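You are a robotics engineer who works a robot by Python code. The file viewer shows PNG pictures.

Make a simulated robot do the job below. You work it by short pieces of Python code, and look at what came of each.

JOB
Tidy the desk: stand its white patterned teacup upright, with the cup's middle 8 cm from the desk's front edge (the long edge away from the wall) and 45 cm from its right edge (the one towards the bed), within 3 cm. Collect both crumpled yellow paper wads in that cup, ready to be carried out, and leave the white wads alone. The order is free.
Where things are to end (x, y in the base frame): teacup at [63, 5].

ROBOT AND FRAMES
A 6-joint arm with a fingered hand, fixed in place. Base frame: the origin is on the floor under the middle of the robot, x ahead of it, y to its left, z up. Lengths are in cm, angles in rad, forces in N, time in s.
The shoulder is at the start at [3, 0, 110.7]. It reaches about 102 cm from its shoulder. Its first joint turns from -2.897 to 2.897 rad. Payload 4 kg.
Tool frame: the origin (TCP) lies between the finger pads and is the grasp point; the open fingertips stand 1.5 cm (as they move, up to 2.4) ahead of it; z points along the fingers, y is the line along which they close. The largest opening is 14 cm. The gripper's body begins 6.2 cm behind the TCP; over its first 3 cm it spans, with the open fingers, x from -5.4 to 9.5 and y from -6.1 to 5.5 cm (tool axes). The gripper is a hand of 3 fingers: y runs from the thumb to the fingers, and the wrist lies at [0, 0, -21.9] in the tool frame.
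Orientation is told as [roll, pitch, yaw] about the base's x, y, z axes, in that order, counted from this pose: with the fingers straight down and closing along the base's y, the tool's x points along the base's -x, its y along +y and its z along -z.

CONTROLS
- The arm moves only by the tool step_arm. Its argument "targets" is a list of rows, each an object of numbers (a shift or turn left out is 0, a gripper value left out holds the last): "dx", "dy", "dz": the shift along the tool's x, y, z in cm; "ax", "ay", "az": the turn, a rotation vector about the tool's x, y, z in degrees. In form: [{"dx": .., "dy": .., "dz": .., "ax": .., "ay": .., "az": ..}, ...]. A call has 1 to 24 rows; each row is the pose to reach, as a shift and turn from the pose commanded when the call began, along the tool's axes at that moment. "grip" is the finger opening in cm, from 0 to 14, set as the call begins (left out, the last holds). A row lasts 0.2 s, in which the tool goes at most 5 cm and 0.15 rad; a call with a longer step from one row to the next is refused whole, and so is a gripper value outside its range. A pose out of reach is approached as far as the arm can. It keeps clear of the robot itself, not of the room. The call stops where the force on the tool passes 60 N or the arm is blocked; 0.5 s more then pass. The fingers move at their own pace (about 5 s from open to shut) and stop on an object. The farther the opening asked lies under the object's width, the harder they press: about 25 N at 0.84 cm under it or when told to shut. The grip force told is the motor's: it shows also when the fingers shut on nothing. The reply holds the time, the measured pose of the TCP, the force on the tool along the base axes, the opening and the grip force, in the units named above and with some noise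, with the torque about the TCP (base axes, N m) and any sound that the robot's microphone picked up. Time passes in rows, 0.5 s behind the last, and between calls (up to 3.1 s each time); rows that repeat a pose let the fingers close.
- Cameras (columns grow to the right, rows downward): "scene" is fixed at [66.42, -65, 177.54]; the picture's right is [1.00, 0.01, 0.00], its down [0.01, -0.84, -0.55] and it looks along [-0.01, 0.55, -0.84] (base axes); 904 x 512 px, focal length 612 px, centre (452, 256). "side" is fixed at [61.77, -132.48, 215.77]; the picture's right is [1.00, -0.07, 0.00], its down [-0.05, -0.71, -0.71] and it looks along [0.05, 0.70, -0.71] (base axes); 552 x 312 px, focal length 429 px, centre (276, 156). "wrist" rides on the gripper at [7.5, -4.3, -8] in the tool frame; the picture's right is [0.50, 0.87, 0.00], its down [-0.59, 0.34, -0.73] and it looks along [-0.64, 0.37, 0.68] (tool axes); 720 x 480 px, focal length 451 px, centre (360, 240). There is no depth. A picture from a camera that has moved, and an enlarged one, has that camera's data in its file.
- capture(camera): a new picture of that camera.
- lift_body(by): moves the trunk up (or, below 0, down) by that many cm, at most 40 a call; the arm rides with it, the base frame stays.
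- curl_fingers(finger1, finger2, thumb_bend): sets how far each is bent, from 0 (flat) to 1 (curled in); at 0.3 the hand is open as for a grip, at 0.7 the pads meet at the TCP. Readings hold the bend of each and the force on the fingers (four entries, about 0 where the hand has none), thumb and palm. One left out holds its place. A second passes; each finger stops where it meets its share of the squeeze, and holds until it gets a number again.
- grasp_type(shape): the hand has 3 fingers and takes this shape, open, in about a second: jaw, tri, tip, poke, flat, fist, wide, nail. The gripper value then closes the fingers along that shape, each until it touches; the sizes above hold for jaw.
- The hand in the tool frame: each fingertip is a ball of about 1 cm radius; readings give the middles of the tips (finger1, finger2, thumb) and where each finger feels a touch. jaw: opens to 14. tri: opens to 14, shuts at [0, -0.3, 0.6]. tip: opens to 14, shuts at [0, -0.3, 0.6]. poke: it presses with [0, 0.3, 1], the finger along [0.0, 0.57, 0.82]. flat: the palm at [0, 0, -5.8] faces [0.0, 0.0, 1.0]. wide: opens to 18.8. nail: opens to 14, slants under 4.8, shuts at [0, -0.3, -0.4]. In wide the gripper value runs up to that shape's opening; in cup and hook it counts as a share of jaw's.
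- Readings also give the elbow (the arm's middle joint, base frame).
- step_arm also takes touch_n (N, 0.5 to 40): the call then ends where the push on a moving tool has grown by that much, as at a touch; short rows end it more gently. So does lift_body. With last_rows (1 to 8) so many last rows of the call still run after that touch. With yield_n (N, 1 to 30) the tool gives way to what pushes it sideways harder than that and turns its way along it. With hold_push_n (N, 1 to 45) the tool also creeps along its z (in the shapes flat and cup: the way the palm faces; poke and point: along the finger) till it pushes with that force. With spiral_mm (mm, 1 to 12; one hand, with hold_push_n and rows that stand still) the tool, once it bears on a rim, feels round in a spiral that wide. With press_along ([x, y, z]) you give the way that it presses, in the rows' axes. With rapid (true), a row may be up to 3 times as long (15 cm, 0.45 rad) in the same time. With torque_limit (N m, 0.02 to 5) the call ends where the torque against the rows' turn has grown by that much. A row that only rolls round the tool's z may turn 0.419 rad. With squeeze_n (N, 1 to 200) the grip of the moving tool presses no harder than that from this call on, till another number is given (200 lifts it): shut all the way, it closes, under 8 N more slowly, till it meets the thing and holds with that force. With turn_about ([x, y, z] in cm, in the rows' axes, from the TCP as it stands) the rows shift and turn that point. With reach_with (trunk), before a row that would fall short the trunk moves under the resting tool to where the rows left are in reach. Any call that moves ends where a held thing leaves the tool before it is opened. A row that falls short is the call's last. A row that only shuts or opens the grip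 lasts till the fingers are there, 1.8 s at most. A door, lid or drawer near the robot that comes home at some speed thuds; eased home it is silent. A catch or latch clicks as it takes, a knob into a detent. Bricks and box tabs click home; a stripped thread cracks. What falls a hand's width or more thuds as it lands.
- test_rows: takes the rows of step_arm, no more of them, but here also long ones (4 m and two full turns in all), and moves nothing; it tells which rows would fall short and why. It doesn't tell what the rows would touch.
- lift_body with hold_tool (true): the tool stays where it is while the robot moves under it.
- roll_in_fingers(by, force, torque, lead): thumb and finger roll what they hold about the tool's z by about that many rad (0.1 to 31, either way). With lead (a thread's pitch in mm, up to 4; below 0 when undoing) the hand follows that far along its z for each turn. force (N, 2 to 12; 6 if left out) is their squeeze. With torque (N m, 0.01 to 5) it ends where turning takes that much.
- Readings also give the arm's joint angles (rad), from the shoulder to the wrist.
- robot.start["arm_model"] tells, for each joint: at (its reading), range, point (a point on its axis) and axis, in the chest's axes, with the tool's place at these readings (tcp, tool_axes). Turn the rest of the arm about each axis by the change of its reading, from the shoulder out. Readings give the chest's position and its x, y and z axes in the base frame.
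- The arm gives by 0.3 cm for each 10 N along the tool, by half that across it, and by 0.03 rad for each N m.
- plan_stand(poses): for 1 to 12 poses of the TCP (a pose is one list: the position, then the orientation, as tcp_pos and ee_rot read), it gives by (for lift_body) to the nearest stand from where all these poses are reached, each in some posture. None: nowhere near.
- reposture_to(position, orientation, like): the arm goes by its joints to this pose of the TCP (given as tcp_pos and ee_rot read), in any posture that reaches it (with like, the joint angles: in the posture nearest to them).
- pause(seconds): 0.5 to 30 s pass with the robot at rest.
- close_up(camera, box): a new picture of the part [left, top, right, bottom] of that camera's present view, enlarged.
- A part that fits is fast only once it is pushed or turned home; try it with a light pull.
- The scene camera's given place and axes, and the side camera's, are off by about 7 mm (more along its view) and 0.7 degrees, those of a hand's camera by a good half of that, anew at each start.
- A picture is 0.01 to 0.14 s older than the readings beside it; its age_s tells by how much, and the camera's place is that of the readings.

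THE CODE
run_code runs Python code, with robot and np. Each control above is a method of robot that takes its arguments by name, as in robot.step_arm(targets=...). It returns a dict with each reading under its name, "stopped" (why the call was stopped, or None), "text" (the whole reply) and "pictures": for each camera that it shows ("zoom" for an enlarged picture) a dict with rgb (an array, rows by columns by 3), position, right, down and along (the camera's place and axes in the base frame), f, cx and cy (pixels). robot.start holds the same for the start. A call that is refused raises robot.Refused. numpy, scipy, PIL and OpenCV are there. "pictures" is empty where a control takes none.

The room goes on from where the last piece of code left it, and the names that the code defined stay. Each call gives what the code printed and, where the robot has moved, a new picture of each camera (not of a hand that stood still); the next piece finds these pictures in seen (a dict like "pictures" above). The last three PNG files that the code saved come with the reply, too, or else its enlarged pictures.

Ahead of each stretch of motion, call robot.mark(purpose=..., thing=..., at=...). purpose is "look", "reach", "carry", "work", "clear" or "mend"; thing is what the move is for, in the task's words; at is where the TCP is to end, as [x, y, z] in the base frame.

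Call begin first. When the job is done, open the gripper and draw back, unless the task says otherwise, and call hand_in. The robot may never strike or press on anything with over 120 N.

Request:
begin()

```text
The code runs in /workdir/runs/start0.
t: 0.0
tcp_pos: [29.56, -24.99, 110.81]
ee_rot: [0.001, 0.0, 0.001]
wrist_force: [-0.6, 0.0, 0.0]
moment: [0.0, -0.01, 0.01]
gripper_width: 14.01
grip_force: 0.0
shape: jaw
bend: [0.3, 0.3, 0.3]
finger forces: [0.0, 0.0, 0.0, 0.1, 0.0, 0.0]
fingertips: [[6.98, 4.0, 0.61], [-7.0, 4.02, 0.62], [0.03, -7.97, 0.64]]
joint angles: [0.756, -0.106, 0.0, 2.009, 0.0, 1.571, -2.327]
elbow: [0.22, 2.66, 146.66]
trunk travel left (down, up): [-10.7, 48.3]
chest position: [-0.01, -0.11, 110.79]
chest axes: [[1.0, -0.0002, -0.0001], [0.0002, 1.0, 0.0], [0.0001, 0.0, 1.0]]
at 0 s; pictures: scene, wrist, side
```

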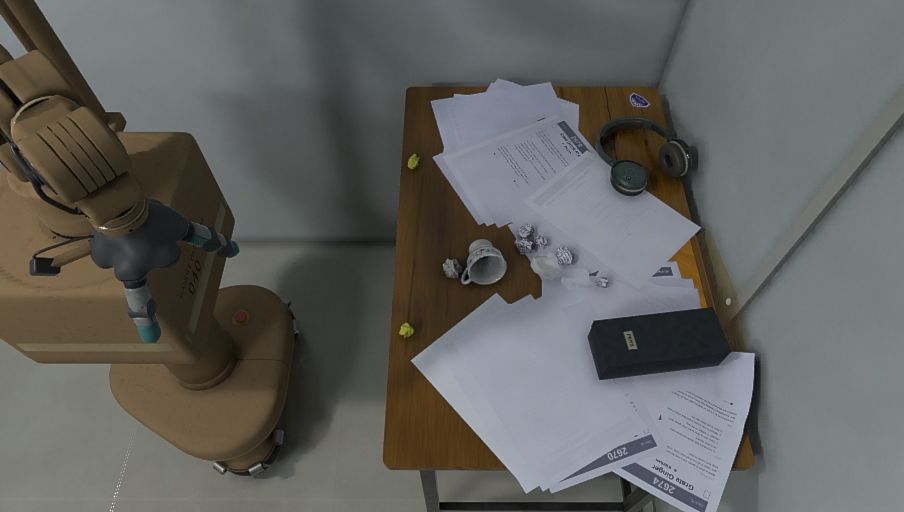

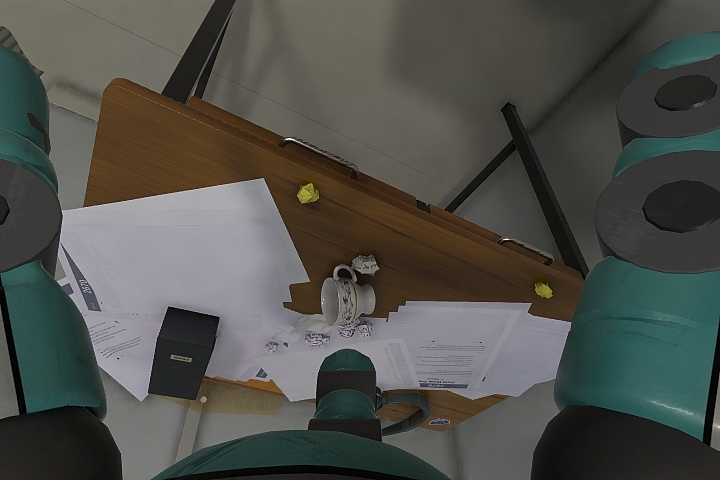

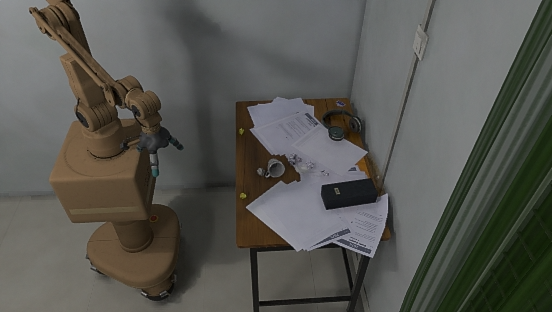

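```python
print(robot.start.keys())
print(robot.start['arm_model'])
for k,v in robot.start['pictures'].items():
    print(k,{a:b for a,b in v.items() if a!='rgb'})
from PIL import Image
z=robot.close_up(camera='scene',box=[425,205,585,305])
Image.fromarray(z['pictures']['zoom']['rgb']).save('a.png')
zs=z['pictures']['zoom']
print({a:b for a,b in zs.items() if a!='rgb'}, zs['rgb'].shape)
z=robot.close_up(camera='wrist',box=[280,235,420,355])
zw=z['pictures']['zoom']
print({a:b for a,b in zw.items() if a!='rgb'}, zw['rgb'].shape)
Image.fromarray(zw['rgb']).save('b.png')
z=robot.close_up(camera='side',box=[235,140,325,200])
zd=z['pictures']['zoom']
print({a:b for a,b in zd.items() if a!='rgb'}, zd['rgb'].shape)
Image.fromarray(zd['rgb']).save('c.png')
```

```text
dict_keys(['stopped', 'text', 't', 'tcp_pos', 'ee_rot', 'wrist_force', 'moment', 'gripper_width', 'grip_force', 'shape', 'bend', 'finger forces', 'fingertips', 'joint angles', 'elbow', 'trunk travel left (down, up)', 'chest position', 'chest axes', 'pictures', 'arm_model'])
{'at': [0.7552, -0.10681, 0.0, 2.00818, -0.00017, 1.5708, -2.32565], 'range': [[-2.86234, 2.86234], [-0.90757, 1.46608], [0.0, 0.0], [0.48869, 2.9147], [-2.86234, 2.86234], [-2.00713, 2.00713], [-3.00197, 3.00197]], 'point': [[2.99, 0.0, -16.54], [2.99, 0.0, 0.02], [2.14, 0.8, 10.88], [0.16, 2.66, 36.22], [22.32, -18.2, 21.99], [29.61, -25.05, 21.99], [29.61, -25.05, 15.49]], 'axis': [[0.0001, 0.0, -1.0], [0.0, 0.0, 0.0], [0.0, 0.0, 0.0], [0.0, 0.0, 0.0], [0.7282, -0.6854, 0.0001], [0.6854, 0.7282, 0.0], [0.0, -0.0001, -1.0]], 'slides': [False, False, False, False, False, False, False], 'tcp': [29.61, -25.06, 0.08], 'tool_axes': [[-1.0, 0.0003, 0.0], [0.0003, 1.0, -0.0001], [0.0, -0.0001, -1.0]]}
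scene {'position': array([ 66.42, -65.  , 177.54]), 'right': array([0.9999, 0.0105, 0.    ]), 'down': array([ 0.0088, -0.8375, -0.5463]), 'along': array([-0.0057,  0.5463, -0.8376]), 'f': 611.8, 'cx': 452.0, 'cy': 256.0, 'age_s': 0.054}
wrist {'position': array([ 21.99, -29.36, 118.77]), 'right': array([-4.997e-01,  8.663e-01,  5.000e-04]), 'down': array([0.5885, 0.339 , 0.7339]), 'along': array([ 0.6356,  0.367 , -0.6792]), 'f': 451.3, 'cx': 360.0, 'cy': 240.0, 'age_s': 0.042}
side {'position': array([  61.77, -132.48,  215.77]), 'right': array([ 0.9977, -0.0676,  0.    ]), 'down': array([-0.0478, -0.7061, -0.7064]), 'along': array([ 0.0478,  0.7048, -0.7078]), 'f': 428.6, 'cx': 276.0, 'cy': 156.0, 'age_s': 0.055}
{'position': array([ 66.42, -65.  , 177.54]), 'right': array([0.9999, 0.0105, 0.    ]), 'down': array([ 0.0088, -0.8375, -0.5463]), 'along': array([-0.0057,  0.5463, -0.8376]), 'f': 3132.6, 'cx': 180.6, 'cy': 261.1, 'age_s': 0.054} (512, 904, 3)
{'position': array([ 21.99, -29.36, 118.77]), 'right': array([-4.997e-01,  8.663e-01,  5.000e-04]), 'down': array([0.5885, 0.339 , 0.7339]), 'along': array([ 0.6356,  0.367 , -0.6792]), 'f': 1805.2, 'cx': 400.0, 'cy': 20.0, 'age_s': 0.042} (480, 720, 3)
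{'position': array([  61.77, -132.48,  215.77]), 'right': array([ 0.9977, -0.0676,  0.    ]), 'down': array([-0.0478, -0.7061, -0.7064]), 'along': array([ 0.0478,  0.7048, -0.7078]), 'f': 2228.8, 'cx': 255.2, 'cy': 83.2, 'age_s': 0.055} (312, 552, 3)
at 0 s; pictures: a.png, b.png, c.png
```

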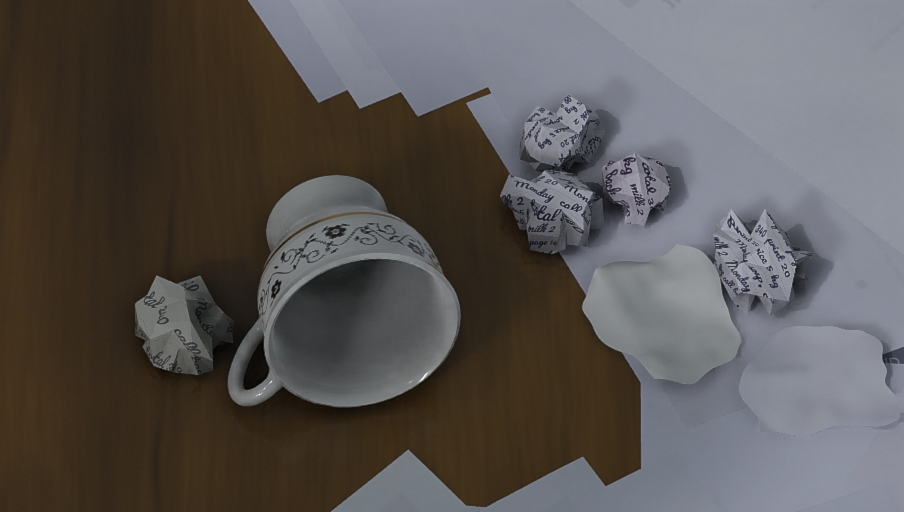

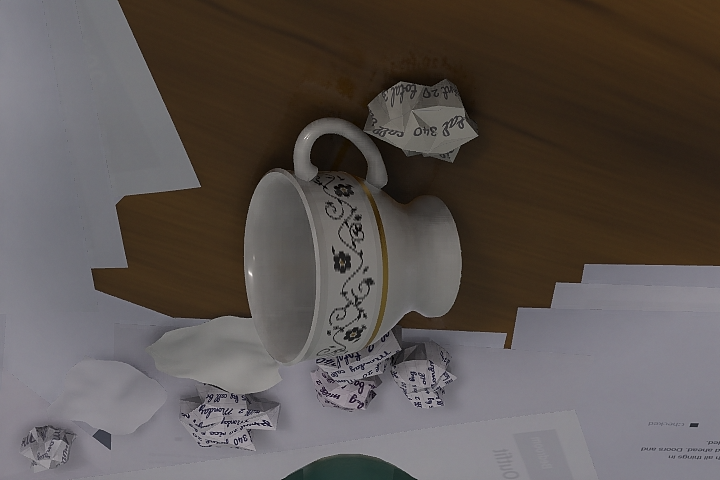

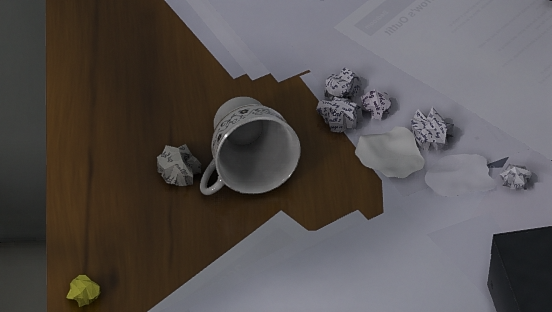

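```python
P=robot.start['pictures']
def ray(c,u,v):
    d=np.array(c['along'])+np.array(c['right'])*(u-c['cx'])/c['f']+np.array(c['down'])*(v-c['cy'])/c['f']
    return np.array(c['position'],float),d/np.linalg.norm(d)
def tri(*obs):
    A=np.zeros((3,3));b=np.zeros(3);R=[]
    for c,u,v in obs:
        o,d=ray(c,u,v);M=np.eye(3)-np.outer(d,d);A+=M;b+=M@o;R.append((o,M))
    p=np.linalg.solve(A,b)
    return p.round(2),[round(float(np.linalg.norm(M@(p-o))),2) for o,M in R]
def onz(c,u,v,z):
    o,d=ray(c,u,v);return (o+d*(z-o[2])/d[2]).round(2)
def proj(c,p):
    q=np.asarray(p,float)-c['position'];zz=q@c['along']
    return np.stack([c['cx']+c['f']*(q@c['right'])/zz,c['cy']+c['f']*(q@c['down'])/zz],-1)
S,W,D=P['scene'],P['wrist'],P['side']
print('y1',tri((S,406,330),(W,308,194),(D,243,195)))
print('y2',tri((S,413,161),(W,543,290),(D,241,131)))
print('white',tri((zs,183,325),(zw,422,120),(zd,178,165)))
print('corner',tri((S,383,469),(W,108,76),(D,237,248)))
print('sticker',tri((S,639,100),(W,438,422),(D,341,104)))
ims=[]
Z={}
for nm,cam,box in [('s1','scene',[376,310,436,350]),('s2','scene',[383,141,443,181]),('w1','wrist',[268,164,348,224]),('w2','wrist',[503,260,583,320])]:
    Z[nm]=robot.close_up(camera=cam,box=box)['pictures']['zoom']
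    print(nm,Z[nm]['f'],Z[nm]['cx'],Z[nm]['cy'])
Image.fromarray(np.vstack([Z['s1']['rgb'],Z['s2']['rgb']])).save('a.png')
Image.fromarray(np.vstack([Z['w1']['rgb'],Z['w2']['rgb']])).save('b.png')
```

```text
y1 (array([ 56.72, -16.31,  77.32]), [1.01, 0.27, 0.99])
y2 (array([56.35, 23.65, 77.57]), [1.08, 0.65, 1.01])
white (array([64.96, -3.3 , 77.28]), [1.14, 0.3, 1.11])
corner (array([ 54.07, -40.28,  75.01]), [1.01, 0.29, 1.15])
sticker (array([108.35,  42.9 ,  76.99]), [1.43, 0.55, 1.04])
s1 7831.6 1040.8 -691.2
s2 7831.6 951.2 1472.0
w1 3610.4 776.0 608.0
w2 3610.4 -1104.0 -160.0
at 0 s; pictures: a.png, b.png
```

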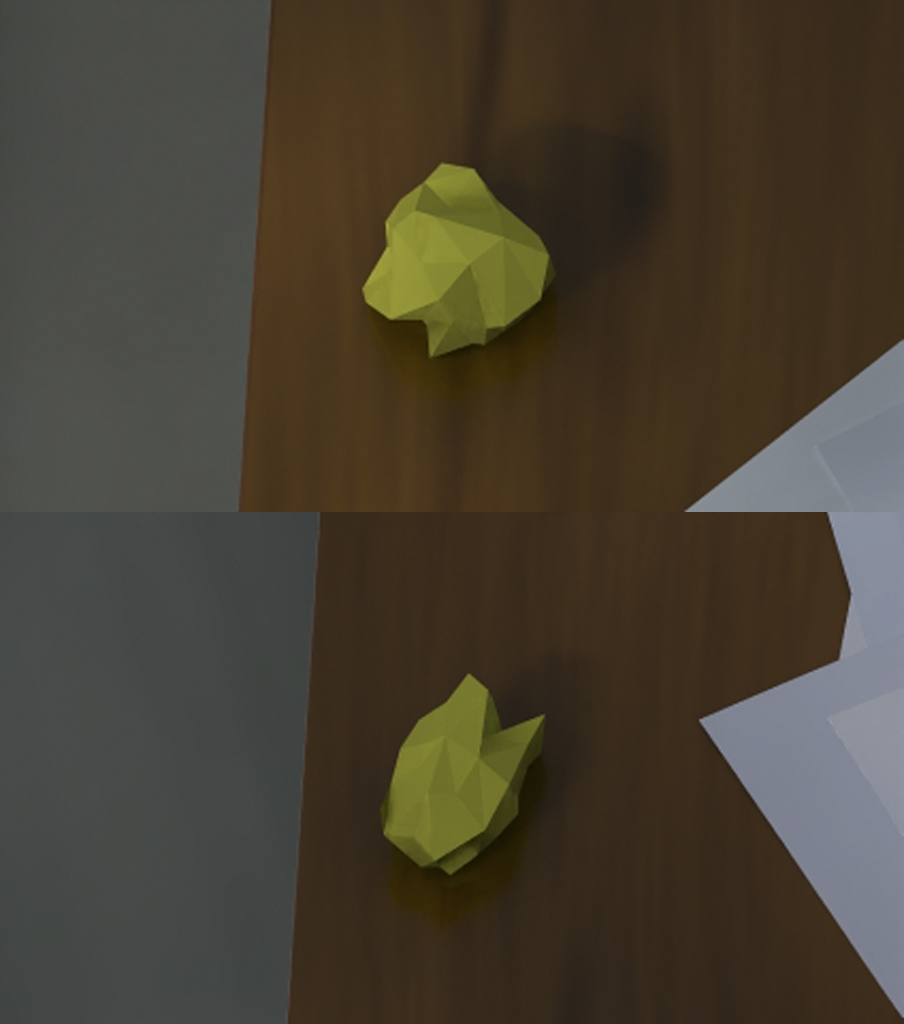

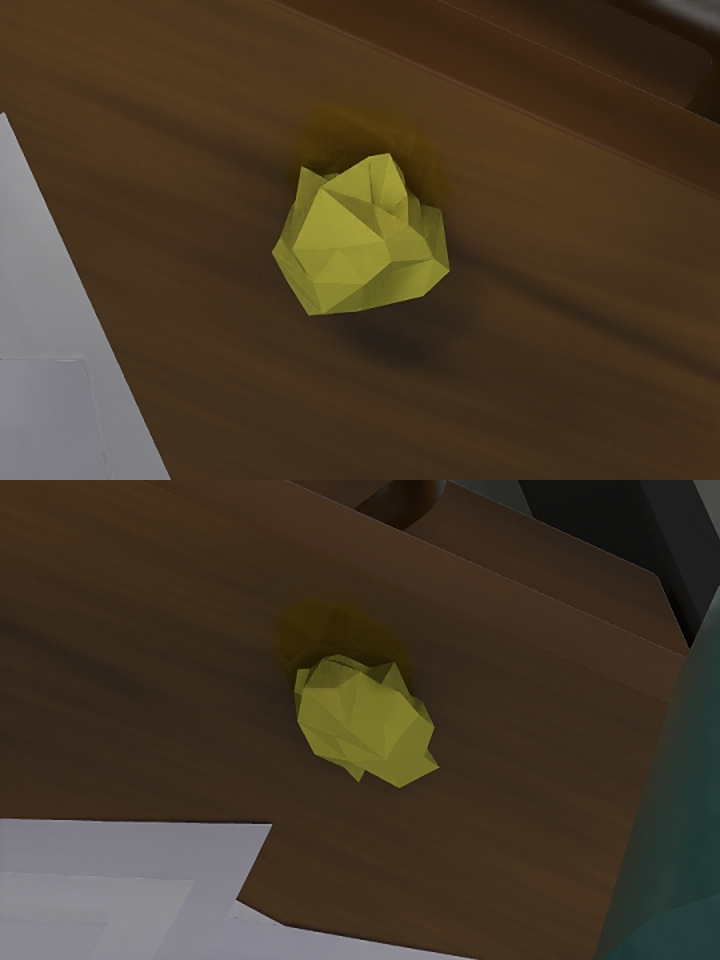

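```python
for nm,cam,box in [('sf','scene',[110,215,270,355]),('df','side',[125,125,205,185]),('sc','scene',[370,340,600,490]),('wc','wrist',[50,60,350,260])]:
    Z[nm]=robot.close_up(camera=cam,box=box)['pictures']['zoom']
from PIL import ImageDraw
from scipy.spatial.transform import Rotation as Rot
R0=np.diag([-1.,1,-1])
def Rof(e): return Rot.from_euler('xyz',e).as_matrix()@R0
def eof(R): return Rot.from_matrix(R@R0.T).as_euler('xyz')
st=robot.start
tips=np.array(st['tcp_pos'])+np.array(st['fingertips'])@Rof(st['ee_rot']).T
def over(c,pts,r=3,col='red',im=None):
    im=im or Image.fromarray(c['rgb']);d=ImageDraw.Draw(im)
    for u,v in np.atleast_2d(proj(c,pts)): d.ellipse([u-r,v-r,u+r,v+r],outline=col)
    return im
print(tips,proj(Z['sf'],tips),proj(Z['df'],tips))
a=Image.new('RGB',(904,824));a.paste(over(Z['sf'],tips),(0,0));a.paste(over(Z['df'],tips),(0,512));a.save('a.png')
Image.fromarray(Z['sc']['rgb']).save('b.png');Image.fromarray(Z['wc']['rgb']).save('c.png')
```

```text
[[ 22.57600288 -20.996374   110.2040003 ]
 [ 36.55597588 -20.96238402 110.19402031]
 [ 29.53796937 -32.95938203 110.16203032]] [[207.30011393 137.3321459 ]
 [594.4153128  140.0990852 ]
 [307.48379497 441.10578596]] [[166.68771914 127.73861938]
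 [374.16881711 117.85320337]
 [248.61317471 252.47618267]]
at 0 s; pictures: a.png, b.png, c.png
```

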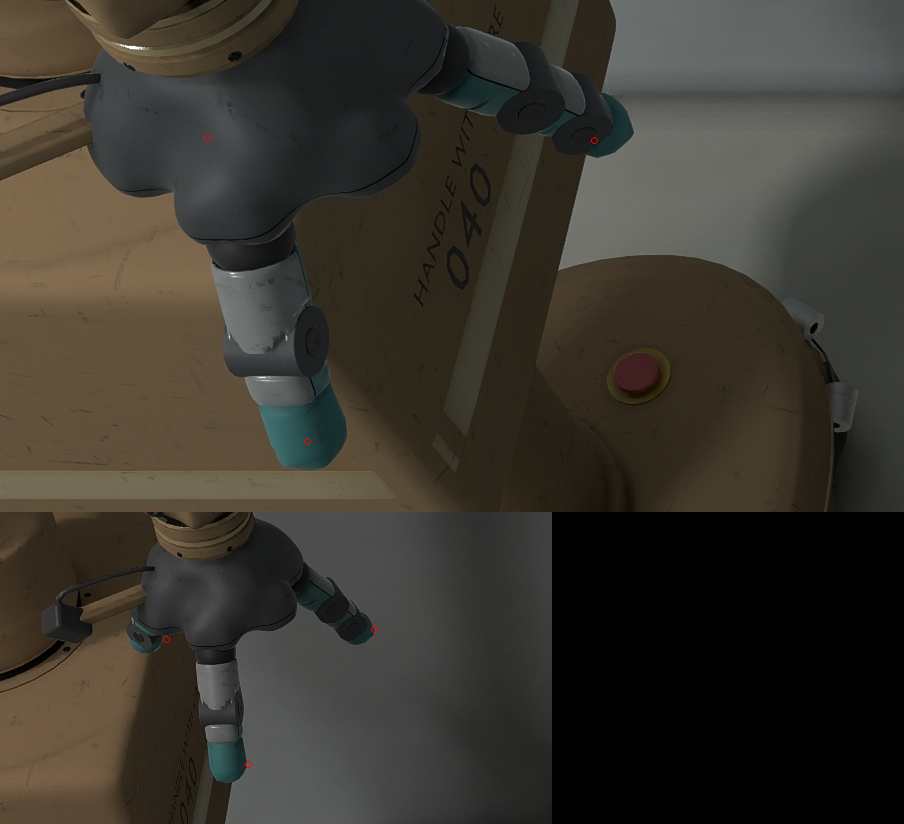

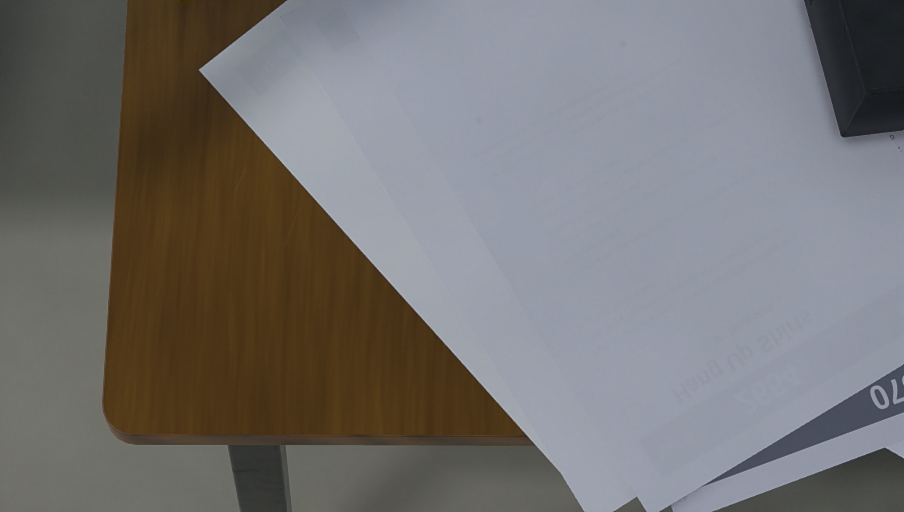

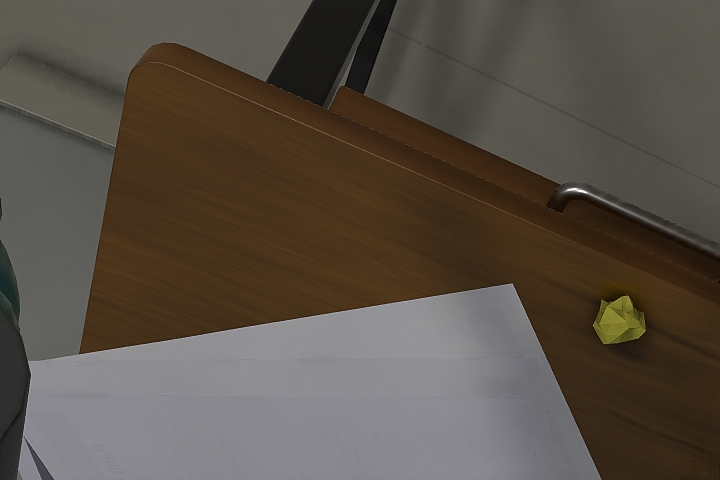

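```python
from scipy.optimize import least_squares
def axes(c): return np.stack([c['right'],c['down'],c['along']],1)
def corr(c,p):
    A=axes(c);A2=A@Rot.from_rotvec(p[3:6]).as_matrix()
    d=dict(c);d['position']=np.array(c['position'])+A@p[:3];d['right'],d['down'],d['along']=A2.T;return d
def onz_(c,u,v,z):
    o,d=ray(c,u,v);return o+d*(z-o[2])/d[2]
feat=[
 [(0,zs,318,102),(1,zw,584,264),(2,zd,233,79)],
 [(0,zs,360,108),(1,zw,555,283),(2,zd,253,80)],
 [(0,zs,418,116),(1,zw,517,308),(2,zd,278,82)],
 [(0,zs,408,450),(1,zw,201,188),(2,zd,282,210)],
 [(0,zs,583,457),(1,zw,128,267),(2,zd,357,210)],
 [(0,Z['sc'],199,70),(1,Z['wc'],513,283),(2,D,246,207)],
 [(0,Z['s2'],699,719-512),(1,Z['w2'],272,824-480)],
 [(0,S,639,100),(1,W,438,422),(2,D,341,104)],
]
front=[(0,Z['sc'],126,10),(0,Z['sc'],105,380),(0,Z['s2'],320,0),(0,Z['s1'],240,505),(1,Z['wc'],200,78),(1,Z['wc'],500,210),(2,zd,46,10),(2,zd,47,300)]
right=[(0,Z['sc'],160,435),(0,Z['sc'],500,437),(1,Z['wc'],123,110),(1,Z['wc'],81,345)]
known=[(0,Z['sf'],306,437,tips[2]),(0,Z['sf'],605,129,tips[1]),(2,Z['df'],228,766-512,tips[2]),(2,Z['df'],360,631-512,tips[1]),(2,Z['df'],146,640-512,tips[0])]
def res(x):
    r=[];cp=x[:18].reshape(3,6);zt=x[18]
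    for f in feat:
        ps=np.array([onz_(corr(c,cp[i]),u,v,zt+0.1) for i,c,u,v in f]);r+=list(((ps-ps.mean(0))[:,:2]/(0.1 if f[0][1] is not S else 0.4)).ravel())
    for i,c,u,v in front:r.append((onz_(corr(c,cp[i]),u,v,zt)[0]-x[19])/0.12)
    for i,c,u,v in right:r.append((onz_(corr(c,cp[i]),u,v,zt)[1]-x[20])/0.12)
    for i,c,u,v,p in known:
        o,d=ray(corr(c,cp[i]),u,v);r+=list(np.cross(d,p-o)/0.2)
    for i,s in enumerate([1,0.55,1]): r+=list(cp[i]/(s*np.array([.45,.45,.7,.008,.008,.008])))
    r+=[(x[19]-55)/0.4,(x[20]+40)/0.4]
    return np.array(r)
x0=np.r_[np.zeros(18),75,55,-40]
sol=least_squares(res,x0);print(sol.x[:18].reshape(3,6).round(3),sol.x[18:],sol.cost,np.sqrt(np.diag(np.linalg.inv(sol.jac.T@sol.jac)))[18:])
CP=sol.x[:18].reshape(3,6);ZT=sol.x[18]
cs=lambda c:corr(c,CP[0]);cw=lambda c:corr(c,CP[1]);cd=lambda c:corr(c,CP[2])
print('y1',tri((cs(Z['s1']),458,260),(cw(Z['w1']),360,236),(cd(zd),84,290)))
print('y2',tri((cs(Z['s2']),455,778-512),(cw(Z['w2']),365,720-480)))
print('white',tri((cs(zs),183,325),(cw(zw),422,120),(cd(zd),178,165)))
print('w2',tri((cs(zs),552,208),(cd(zd),339,113)),onz(cs(zs),552,208,ZT+1.5),onz(cs(zs),560,133,ZT+1.5),onz(cs(zs),660,310,ZT+.5))
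# rim circle
rim=[(cs(zs),[(264,335),(275,298),(310,268),(365,254),(420,264),(452,290),(461,320),(450,357),(415,388),(350,407),(300,397),(272,370)]),
(cw(zw),[(277,168),(255,188),(245,240),(249,300),(268,350),(290,367),(313,350),(326,300),(323,245),(305,192)]),
(cd(zd),[(215,158),(226,130),(257,117),(288,126),(300,152),(290,180),(257,194),(226,184)])]
def unit(v): return np.asarray(v,float)/np.linalg.norm(v)
def nvec(az,el): return np.array([np.cos(el)*np.cos(az),np.cos(el)*np.sin(az),np.sin(el)])
def rr(x):
    n=nvec(x[3],x[4]);r=[]
    for c,pts in rim:
        for u,v in pts:
            o,d=ray(c,u,v);p=o+d*((x[:3]-o)@n)/(d@n);r.append(np.linalg.norm(p-x[:3])-x[5])
    return r
s2=least_squares(rr,[72,-5,80,-1.4,0.2,3.7]);print(s2.x,np.degrees(s2.x[3:5]),np.round(s2.fun,2))
```

```text
[[-0.23   0.092  0.272 -0.006  0.     0.008]
 [ 0.035  0.039  0.064  0.002  0.003  0.001]
 [-0.058 -0.092 -0.076  0.001  0.008 -0.005]] [ 75.73371349  54.35909585 -40.19193823] 9.839996217053315 [0.35897705 0.1577855  0.18968513]
y1 (array([ 57.32, -16.13,  76.44]), [0.04, 0.04, 0.01])
y2 (array([57.01, 24.35, 76.47]), [0.01, 0.01])
white (array([65.58, -2.96, 76.56]), [0.05, 0.04, 0.06])
w2 (array([79.84,  2.24, 76.75]), [0.02, 0.02]) [79.78  1.92 77.23] [80.31  5.43 77.23] [83.74 -2.06 76.23]
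[72.17549608 -5.15010569 79.71965942 -1.41472153  0.3379423   3.64942445] [-81.05757261  19.36266757] [-0.03  0.1   0.06 -0.11 -0.13 -0.02  0.05  0.1  -0.   -0.04 -0.02 -0.05
 -0.01  0.01 -0.1  -0.03  0.02  0.07  0.06  0.05 -0.03 -0.12  0.02  0.14
 -0.07 -0.09 -0.02  0.19  0.01 -0.  ]
at 0 s; pictures: none, as the robot has not moved
```

```python
for nm,cam,box in [('cs','scene',[450,232,520,292]),('cw','wrist',[305,258,395,333]),('cd','side',[252,154,290,182])]:
    Z[nm]=robot.close_up(camera=cam,box=box)['pictures']['zoom']
def circ(c,n,r,N=40):
    a=unit(np.cross(n,[0.01,0.02,1]));b=np.cross(n,a);t=np.linspace(0,2*np.pi,N,endpoint=False)
    return c+r*(np.outer(np.cos(t),a)+np.outer(np.sin(t),b))
def bright(c,g=0.65):
    d=dict(c);d['rgb']=(255*(c['rgb']/255.)**g).astype(np.uint8);return d
n=nvec(*s2.x[3:5]);C=s2.x[:3]
pts=np.vstack([circ(C,n,s2.x[5])])
over(bright(cs(Z['cs'])),pts,2).save('a.png');over(bright(cw(Z['cw'])),pts,2).save('b.png');over(bright(cd(Z['cd'])),pts,2).save('c.png')
```

```text
at 0 s; pictures: a.png, b.png, c.png
```

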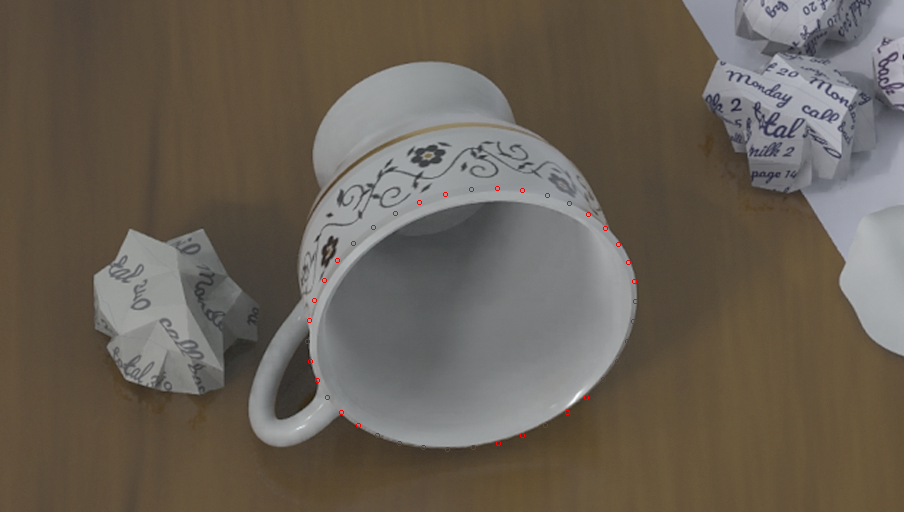

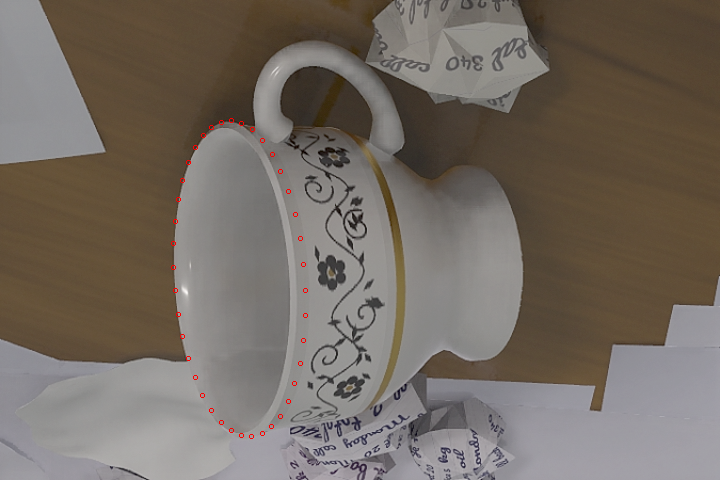

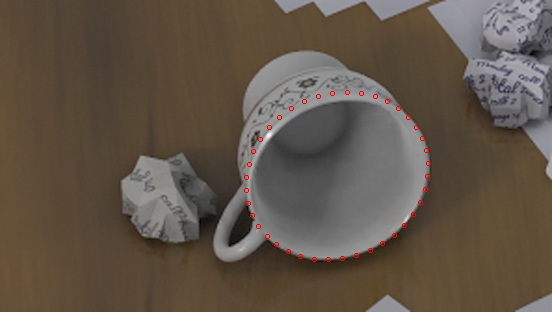

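```python
A_,B_,C_=cs(Z['cs']),cw(Z['cw']),cd(Z['cd'])
rim=[(A_,[(309,335),(322,285),(360,239),(420,203),(490,189),(560,201),(612,233),(637,295),(620,355),(570,408),(510,438),(440,448),(380,435),(330,400)]),
(B_,[(228,121),(196,147),(178,205),(174,265),(184,345),(208,410),(245,437),(282,410),(301,350),(304,280),(295,210),(270,148)]),
(C_,[(246,185),(257,143),(292,108),(345,92),(395,104),(422,130),(431,165),(415,213),(375,248),(322,260),(275,244),(253,218)])]
foot=[(A_,[(313,155),(325,113),(365,77),(425,61),(475,71),(505,98)]),(B_,[(484,168),(508,200),(523,265),(517,320),(497,352)]),(C_,[(244,105),(262,68),(305,51),(340,62)])]
gold=[(A_,[(312,210),(345,170),(400,139),(460,125),(515,129)]),(B_,[(358,142),(380,185),(395,245),(400,305),(393,360),(375,403)])]
def rr(x):
    n=nvec(x[3],x[4]);r=[]
    for obs,h,rad in[(rim,0,x[5]),(foot,x[6],x[7]),(gold,x[8],x[9])]:
        cc=x[:3]-n*h;Q=circ(cc,n,rad,1500)
        for c,pts in obs:
            for u,v in pts:
                o,d=ray(c,u,v);r.append(np.linalg.norm(np.cross(Q-o,d),axis=1).min())
    return r
s3=least_squares(rr,np.r_[s2.x,6.8,2.3,2.7,3.4]);print(s3.x,np.degrees(s3.x[3:5]),np.round(s3.fun,2))
n=nvec(*s3.x[3:5]);C=s3.x[:3];F=C-n*s3.x[6]
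pts=np.vstack([circ(C,n,s3.x[5]),circ(F,n,s3.x[7]),circ(C-n*s3.x[8],n,s3.x[9])])
print(F,[pts[i*40:i*40+40,2].min() for i in range(3)])
print('handle',tri((A_,262,410),(B_,305,53),(C_,224,243)))
over(bright(A_),pts,2).save('a.png');over(bright(B_),pts,2).save('b.png');over(bright(C_),pts,2).save('c.png')
```

```text
[72.1839149  -5.16151703 79.75184917 -1.39923333  0.32002626  3.68945454
  6.3363454   2.36825586  2.47181525  3.5274662 ] [-80.1701644  18.3361541] [0.05 0.01 0.01 0.   0.02 0.06 0.02 0.01 0.01 0.02 0.02 0.02 0.05 0.04
 0.01 0.02 0.04 0.04 0.03 0.04 0.06 0.02 0.03 0.05 0.07 0.06 0.02 0.02
 0.01 0.01 0.01 0.07 0.07 0.03 0.02 0.02 0.01 0.   0.03 0.07 0.06 0.02
 0.01 0.06 0.03 0.03 0.01 0.02 0.05 0.   0.05 0.01 0.03 0.01 0.02 0.01
 0.   0.   0.01 0.03 0.02 0.03 0.03 0.02]
[71.15708139  0.76481409 77.75848883] [np.float64(76.25005672480759), np.float64(75.51069301951718), np.float64(75.62619357959103)]
handle (array([67.63, -5.73, 76.66]), [0.11, 0.22, 0.12])
at 0 s; pictures: a.png, b.png, c.png
```

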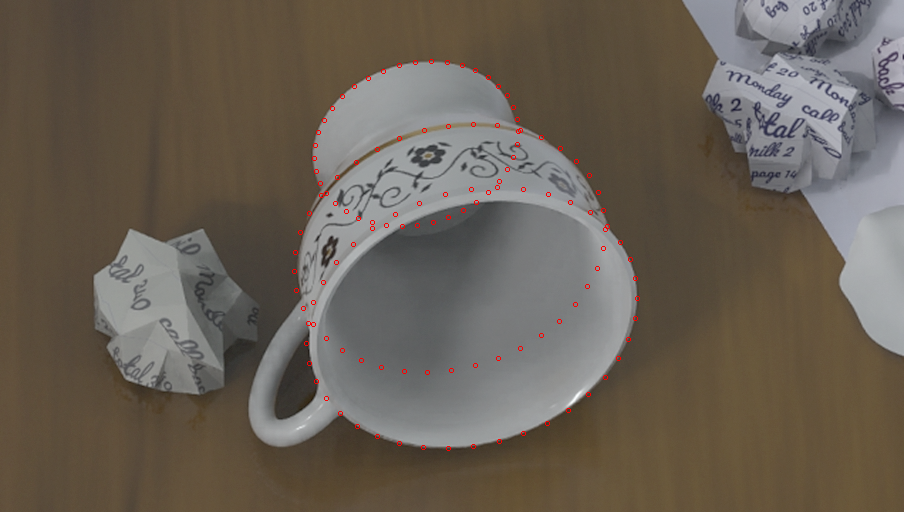

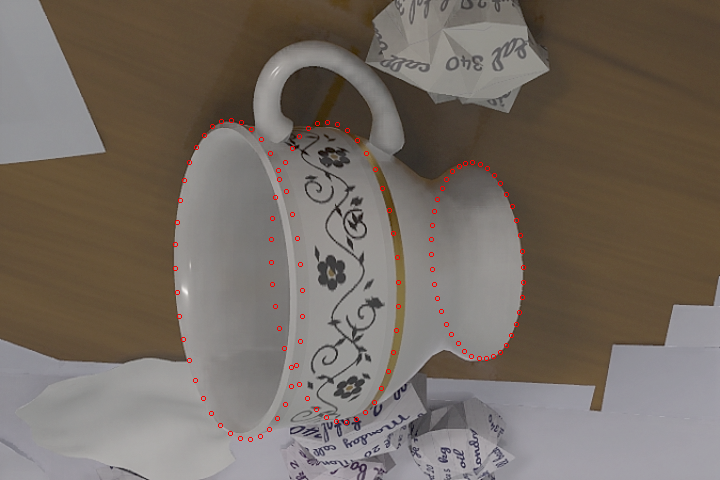

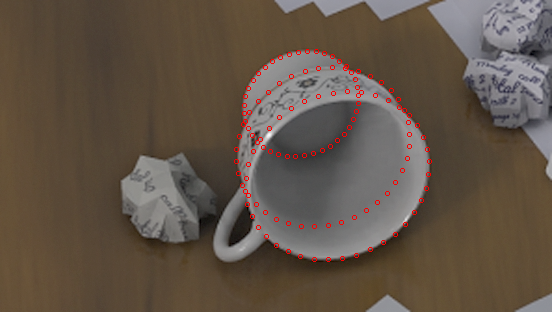

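```python
def onplane(c,u,v,p0,nn):
    o,d=ray(c,u,v);return o+d*((p0-o)@nn)/(d@nn)
T0=np.array(st['tcp_pos']);Rs=Rof(st['ee_rot'])
e=unit([0.866,0.5,0]);nn=np.array([0.5,-0.866,0])
for uv in [(532,116),(581,138)]:
    p=onplane(cs(Z['sf']),*uv,T0+nn*1.3,nn)-T0;print('disk r,z',p@e,p[2])
for uv in [(332,609-512),(352,629-512)]:
    p=onplane(cd(Z['df']),*uv,T0+nn*1.3,nn)-T0;print('disk r,z',p@e,p[2])
from scipy.spatial.transform import Slerp
from scipy.interpolate import CubicSpline
cmd={'p':T0.copy(),'R':Rof([0,0,0])}
def mkrows(poses):
    rows=[]
    for p,R in poses:
        d=cmd['R'].T@(np.asarray(p)-cmd['p']);a=np.degrees(Rot.from_matrix(cmd['R'].T@R).as_rotvec())
        rows.append(dict(zip(['dx','dy','dz','ax','ay','az'],map(float,np.r_[d,a]))))
    return rows
def ease(N,a=0.25):
    t=np.arange(1,N+1)/N;v=1/(1-a)
    return np.where(t<a,v*t*t/(2*a),np.where(t>1-a,1-v*(1-t)**2/(2*a),v*(t-a/2)))
from math import comb
def path(ctrl,R1,N,r0=0.0,r1=1.0,p0=None,Ra=None):
    p0=cmd['p'] if p0 is None else p0;Ra=cmd['R'] if Ra is None else Ra
    K=np.array([p0]+[np.asarray(c,float) for c in ctrl]);m=len(K)-1;t=np.linspace(0,1,400)
    Bz=sum(np.outer(comb(m,i)*t**i*(1-t)**(m-i),K[i]) for i in range(m+1))
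    L=np.r_[0,np.cumsum(np.linalg.norm(np.diff(Bz,axis=0),axis=1))]+t*1e-6
    s=ease(N);ps=np.stack([np.interp(s*L[-1],L,Bz[:,k]) for k in range(3)],1)
    sl=Slerp([0,1],Rot.from_matrix([Ra,R1]));Rr=sl(np.clip((s-r0)/(r1-r0),0,1)).as_matrix()
    out=list(zip(ps,Rr))
    pp=np.vstack([p0,ps]);RR=[Ra]+list(Rr)
    print('max step',np.linalg.norm(np.diff(pp,axis=0),axis=1).max().round(2),round(max(Rot.from_matrix(RR[i].T@RR[i+1]).magnitude() for i in range(N)),3))
    return out
def go(poses,**kw):
    global last
    r=robot.step_arm(targets=mkrows(poses),**kw);last=r
    if r['stopped']: cmd['p']=np.array(r['tcp_pos']);cmd['R']=Rof(r['ee_rot'])
    else: cmd['p']=np.array(poses[-1][0],float);cmd['R']=poses[-1][1]
    print(r['text']);print('cmd',cmd['p'].round(2),eof(cmd['R']).round(3))
    return r
up=unit(np.array([0,0,1.])-n*n[2])
Rg=Rof(np.radians([68,0,9.8]))
G=C-n*1.45+up*3.67-Rg[:,2]*0.6
PG=G-Rg[:,2]*6.5
print(G,PG,Rg)
pl=path([PG-Rg[:,2]*12+[-4,0,3],PG],Rg,19,0,0.92)
print(robot.test_rows(targets=mkrows(pl+[(G,Rg),(G+[0,0,6],Rg),([63,8.6,86],Rof([0,0,0.17])),([63,8.6,81],Rof([0,0,0.17]))]))['text'])
print(robot.plan_stand(poses=[list(PG)+list(eof(Rg)),list(G)+list(eof(Rg)),[63,8.6,81,0,0,0.17],[57.3,-16,77.3,0,0,0],[57,24.3,77.3,0,0,0]])['text'])
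print('box',tri((cs(S),594,321),(cw(W),213,347)),tri((cs(S),605,368),(cw(W),157,338)))
```

```text
disk r,z 6.549801723870161 3.1568351801564916
disk r,z 7.571974590588177 1.0020208583139691
disk r,z 6.395733464813371 3.3671423846956827
disk r,z 7.448791967779615 0.9729232107978163
[71.84651721 -3.21593572 83.00411913] [72.87231795 -9.15468863 85.43906199] [[-0.9854079  -0.0637616  -0.1578155 ]
 [-0.1702095   0.3691403   0.91365429]
 [ 0.          0.92718385 -0.37460659]]
max step 3.81 0.091
would fall short: row 12, 13, 14, 15, 16, 17, 18, 19, 20, 21 (row 12: joint 5 at its end (1 is at the shoulder); short by 2.7 cm and 0.087 rad; another posture of the arm reaches the last pose; with reach_with the robot looks for a place from which the rows are in reach)
fingertips at the last pose, as now bent (base frame): [[55.5, 11.3, 80.4], [69.3, 13.6, 80.4], [64.4, 0.6, 80.4]]
by: None
box (array([ 90.23, -16.99,  81.84]), [0.11, 0.11]) (array([ 90.94, -25.62,  82.23]), [0.07, 0.07])
at 0 s; pictures: scene, wrist, side
```

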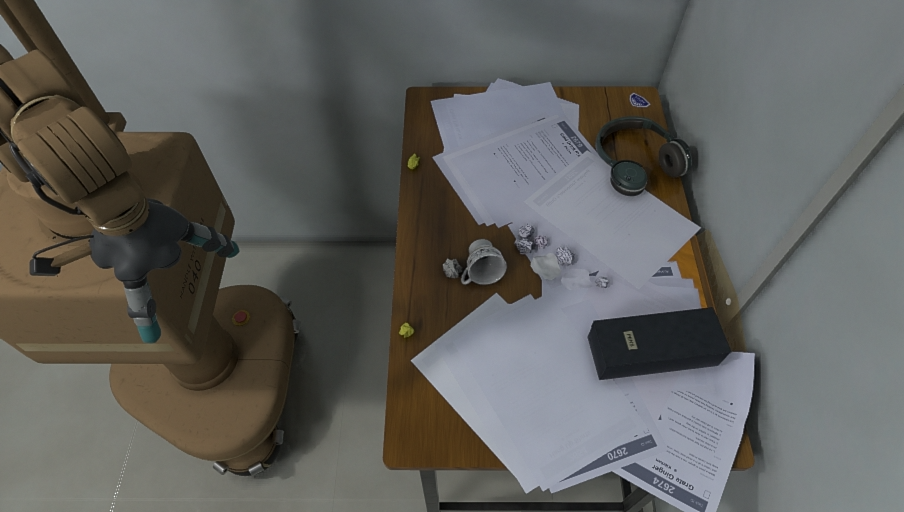

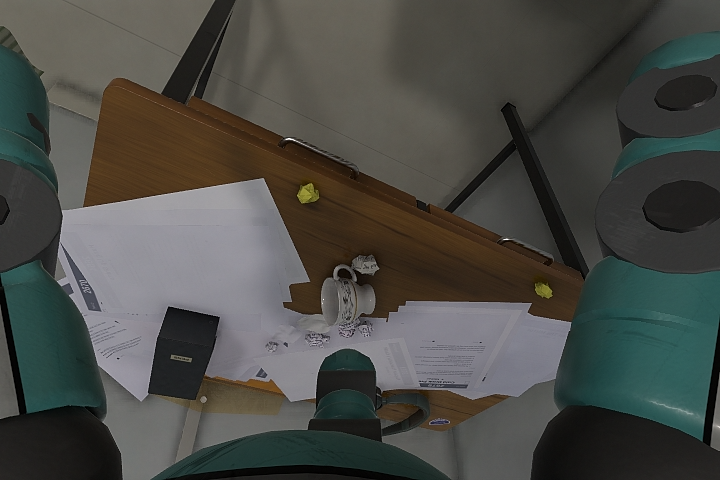

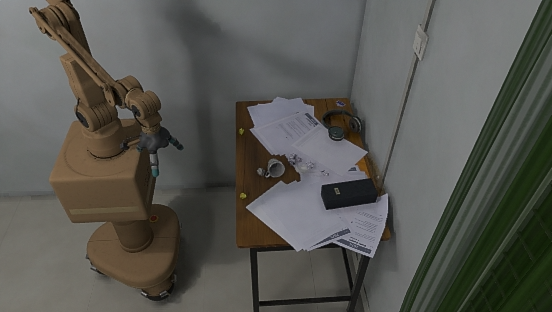

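```python
def wang(p,R):
    w=np.asarray(p)-21.9*R[:,2];rad=unit([w[0]-3,w[1],0]);return np.arccos(rad@R[:,2])
Rg=Rof(np.radians([66,0,6]));Rp=Rof(np.radians([65,0,3.5]))
G=C-n*1.45+up*3.67-Rg[:,2]*0.6
PG=G+n*5.5
pl=path([PG+[-9,-6,8],PG],Rp,19,0,1.0)
print(G,PG,np.round([wang(*q) for q in pl+[(G,Rg)]],2))
print(robot.test_rows(targets=mkrows(pl+[(G,Rg),(G+[0,0,6],Rg),([63,8.6,86],Rof([0,0,0.17])),([63,8.6,81],Rof([0,0,0.17]))]))['text'])
```

```text
max step 3.73 0.08
[71.80912281 -3.21286772 83.02339716] [72.70042275 -8.35697195 84.75365035] [1.58 1.59 1.62 1.66 1.7  1.75 1.79 1.82 1.85 1.88 1.91 1.93 1.95 1.96
 1.96 1.97 1.97 1.97 1.97 1.95]
would fall short: row 17, 18, 19, 20, 21 (row 17: joint 2 at its end (1 is at the shoulder); short by 1.3 cm and 0.035 rad; another posture of the arm reaches the last pose; with reach_with the robot looks for a place from which the rows are in reach)
fingertips at the last pose, as now bent (base frame): [[55.5, 11.3, 80.4], [69.3, 13.6, 80.4], [64.4, 0.6, 80.4]]
at 0 s; pictures: scene, wrist, side
```

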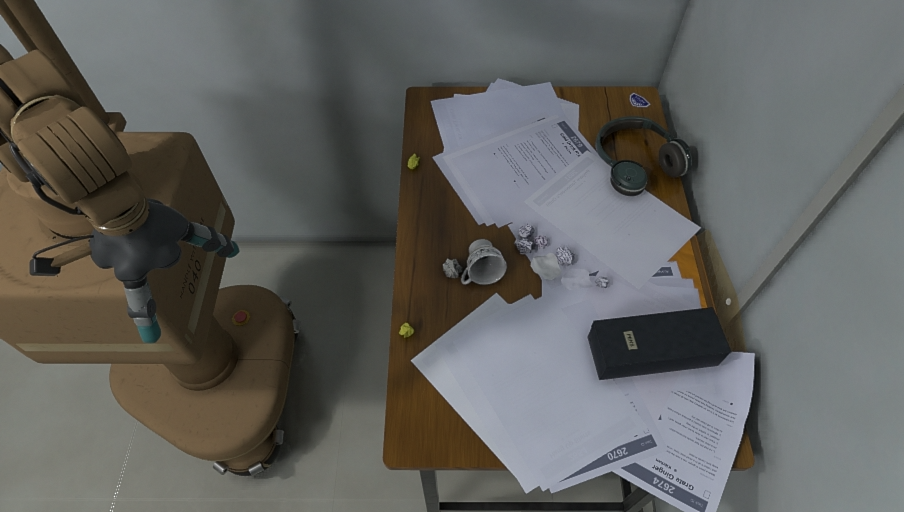

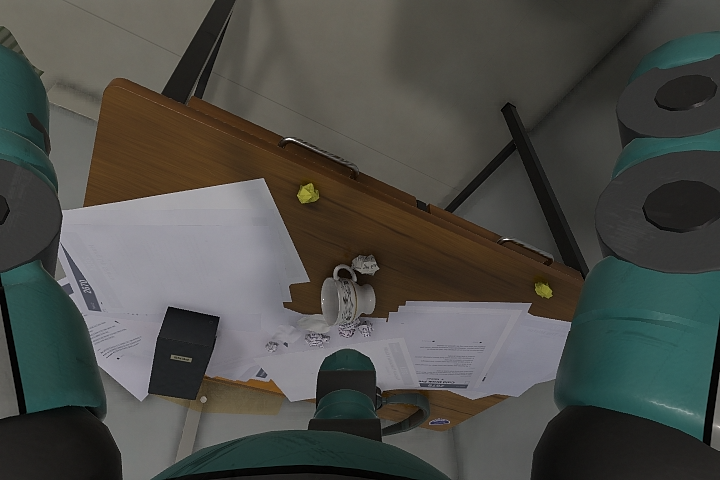

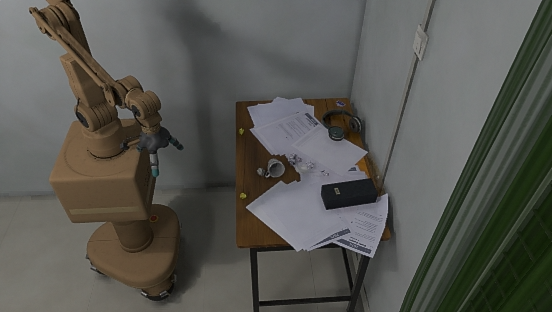

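```python
poses=[list(PG)+list(eof(Rp)),list(G)+list(eof(Rg)),[63,8.6,81,0,0,0.17],[57.3,-16,77.3,0,0,0],[57,24.3,77.3,0,0,0]]
print(robot.plan_stand(poses=poses)['text'])
poses2=[list(PG-[0,1,1.5])+list(eof(Rp)),list(G-[0,0,1.5])+list(eof(Rg))]+poses[2:]
print(robot.plan_stand(poses=poses2)['text'])
Image.fromarray(robot.close_up(camera='side',box=[20,0,220,200])['pictures']['zoom']['rgb']).save('a.png')
```

```text
by: None
by: None
at 0 s; pictures: scene, wrist, side, a.png
```

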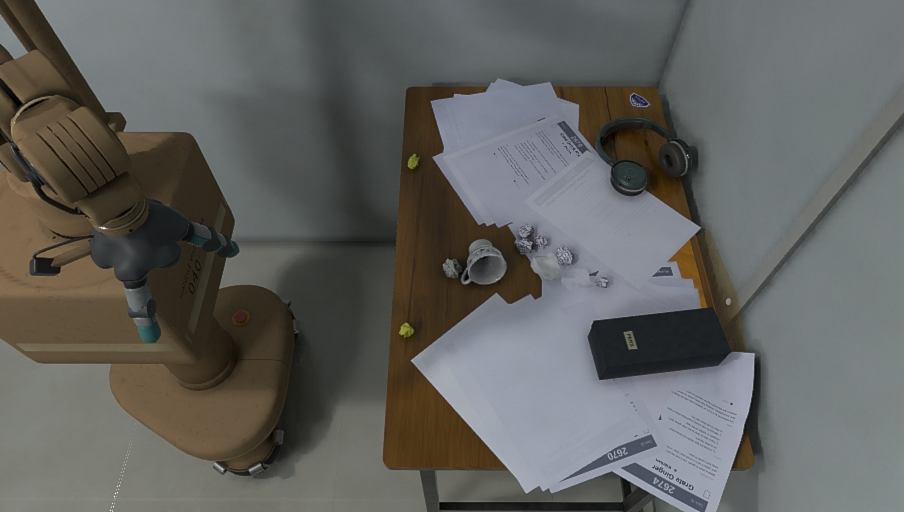

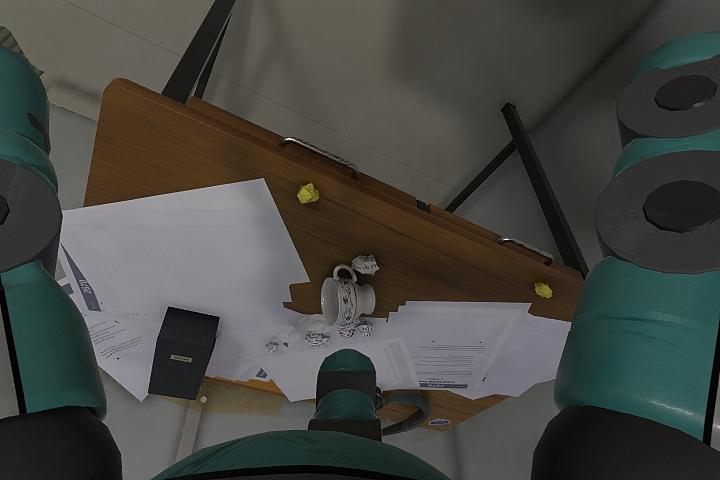

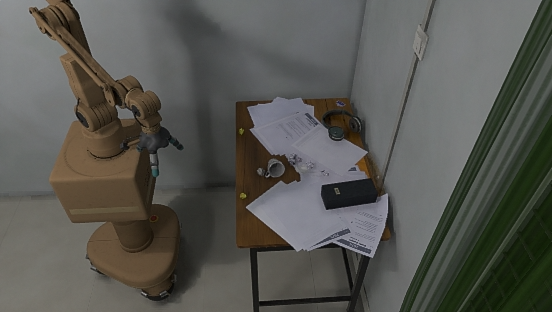

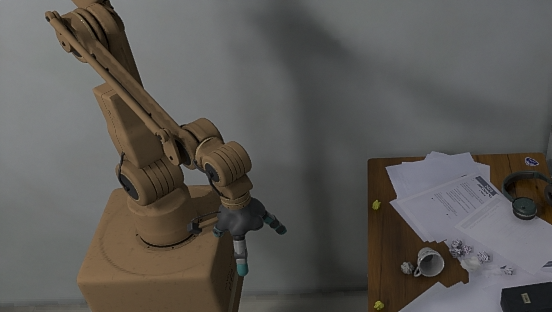

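```python
def ik(p,R,Zs):
    w=np.asarray(p)-21.9*R[:,2];rho=np.hypot(w[0]-3,w[1])-10;dz=w[2]-Zs;d=np.hypot(rho,dz);a=np.arctan2(rho,dz)
    if d>70: return None
    q2=a-np.arccos((36.4**2+d*d-33.6**2)/(2*36.4*d));q4=a+np.arccos((33.6**2+d*d-36.4**2)/(2*33.6*d))
    return np.round([q2,q4,wang(p,R)],3)
for q in poses: print(np.round(q,2),robot.plan_stand(poses=[q])['text'],ik(q[:3],Rof(q[3:]),110.7),ik(q[:3],Rof(q[3:]),101))
for i in (15,16,17): print(ik(*pl[i],110.7))
for ro,ya in [(66,0),(66,-5),(60,3),(60,0),(55,5),(55,0),(50,5)]:
    R=Rof(np.radians([ro,0,ya]))
    print(ro,ya,[ (robot.plan_stand(poses=[list(p)+list(eof(R))])['text'],ik(p,R,101)) for p in (PG,G)])
```

```text
[ 7.270e+01 -8.360e+00  8.475e+01  1.130e+00  0.000e+00  6.000e-02] by: None [1.61  2.043 1.966] [1.379 1.999 1.966]
[71.81 -3.21 83.02  1.15 -0.    0.1 ] by: -10.0 [1.583 2.147 1.952] [1.353 2.099 1.952]
[63.    8.6  81.    0.    0.    0.17] by: 0.0 [1.01  2.512 1.571] [0.809 2.334 1.571]
[ 57.3 -16.   77.3   0.    0.    0. ] by: 0.0 [1.039 2.671 1.571] [0.812 2.497 1.571]
[57.  24.3 77.3  0.   0.   0. ] by: 0.0 [1.074 2.604 1.571] [0.857 2.439 1.571]
[1.429 2.148 1.967]
[1.522 2.098 1.967]
[1.586 2.058 1.967]
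66 0 [('by: -10.0', array([1.343, 2.052, 1.922])), ('by: -10.0', array([1.291, 2.176, 1.867]))]
66 -5 [('by: -10.0', array([1.287, 2.12 , 1.851])), ('by: -10.0', array([1.245, 2.235, 1.794]))]
60 3 [('by: None', array([1.325, 2.006, 1.932])), ('by: -10.0', array([1.269, 2.13 , 1.881]))]
60 0 [('by: -10.0', array([1.291, 2.046, 1.892])), ('by: -10.0', array([1.242, 2.164, 1.84 ]))]
55 5 [('by: None', array([1.302, 1.979, 1.927])), ('by: -10.0', array([1.246, 2.102, 1.878]))]
55 0 [('by: -10.0', array([1.249, 2.04 , 1.864])), ('by: -10.0', array([1.202, 2.155, 1.814]))]
50 5 [('by: -10.0', array([1.258, 1.98 , 1.893])), ('by: -10.0', array([1.206, 2.098, 1.847]))]
at 0 s; pictures: scene, wrist, side
```

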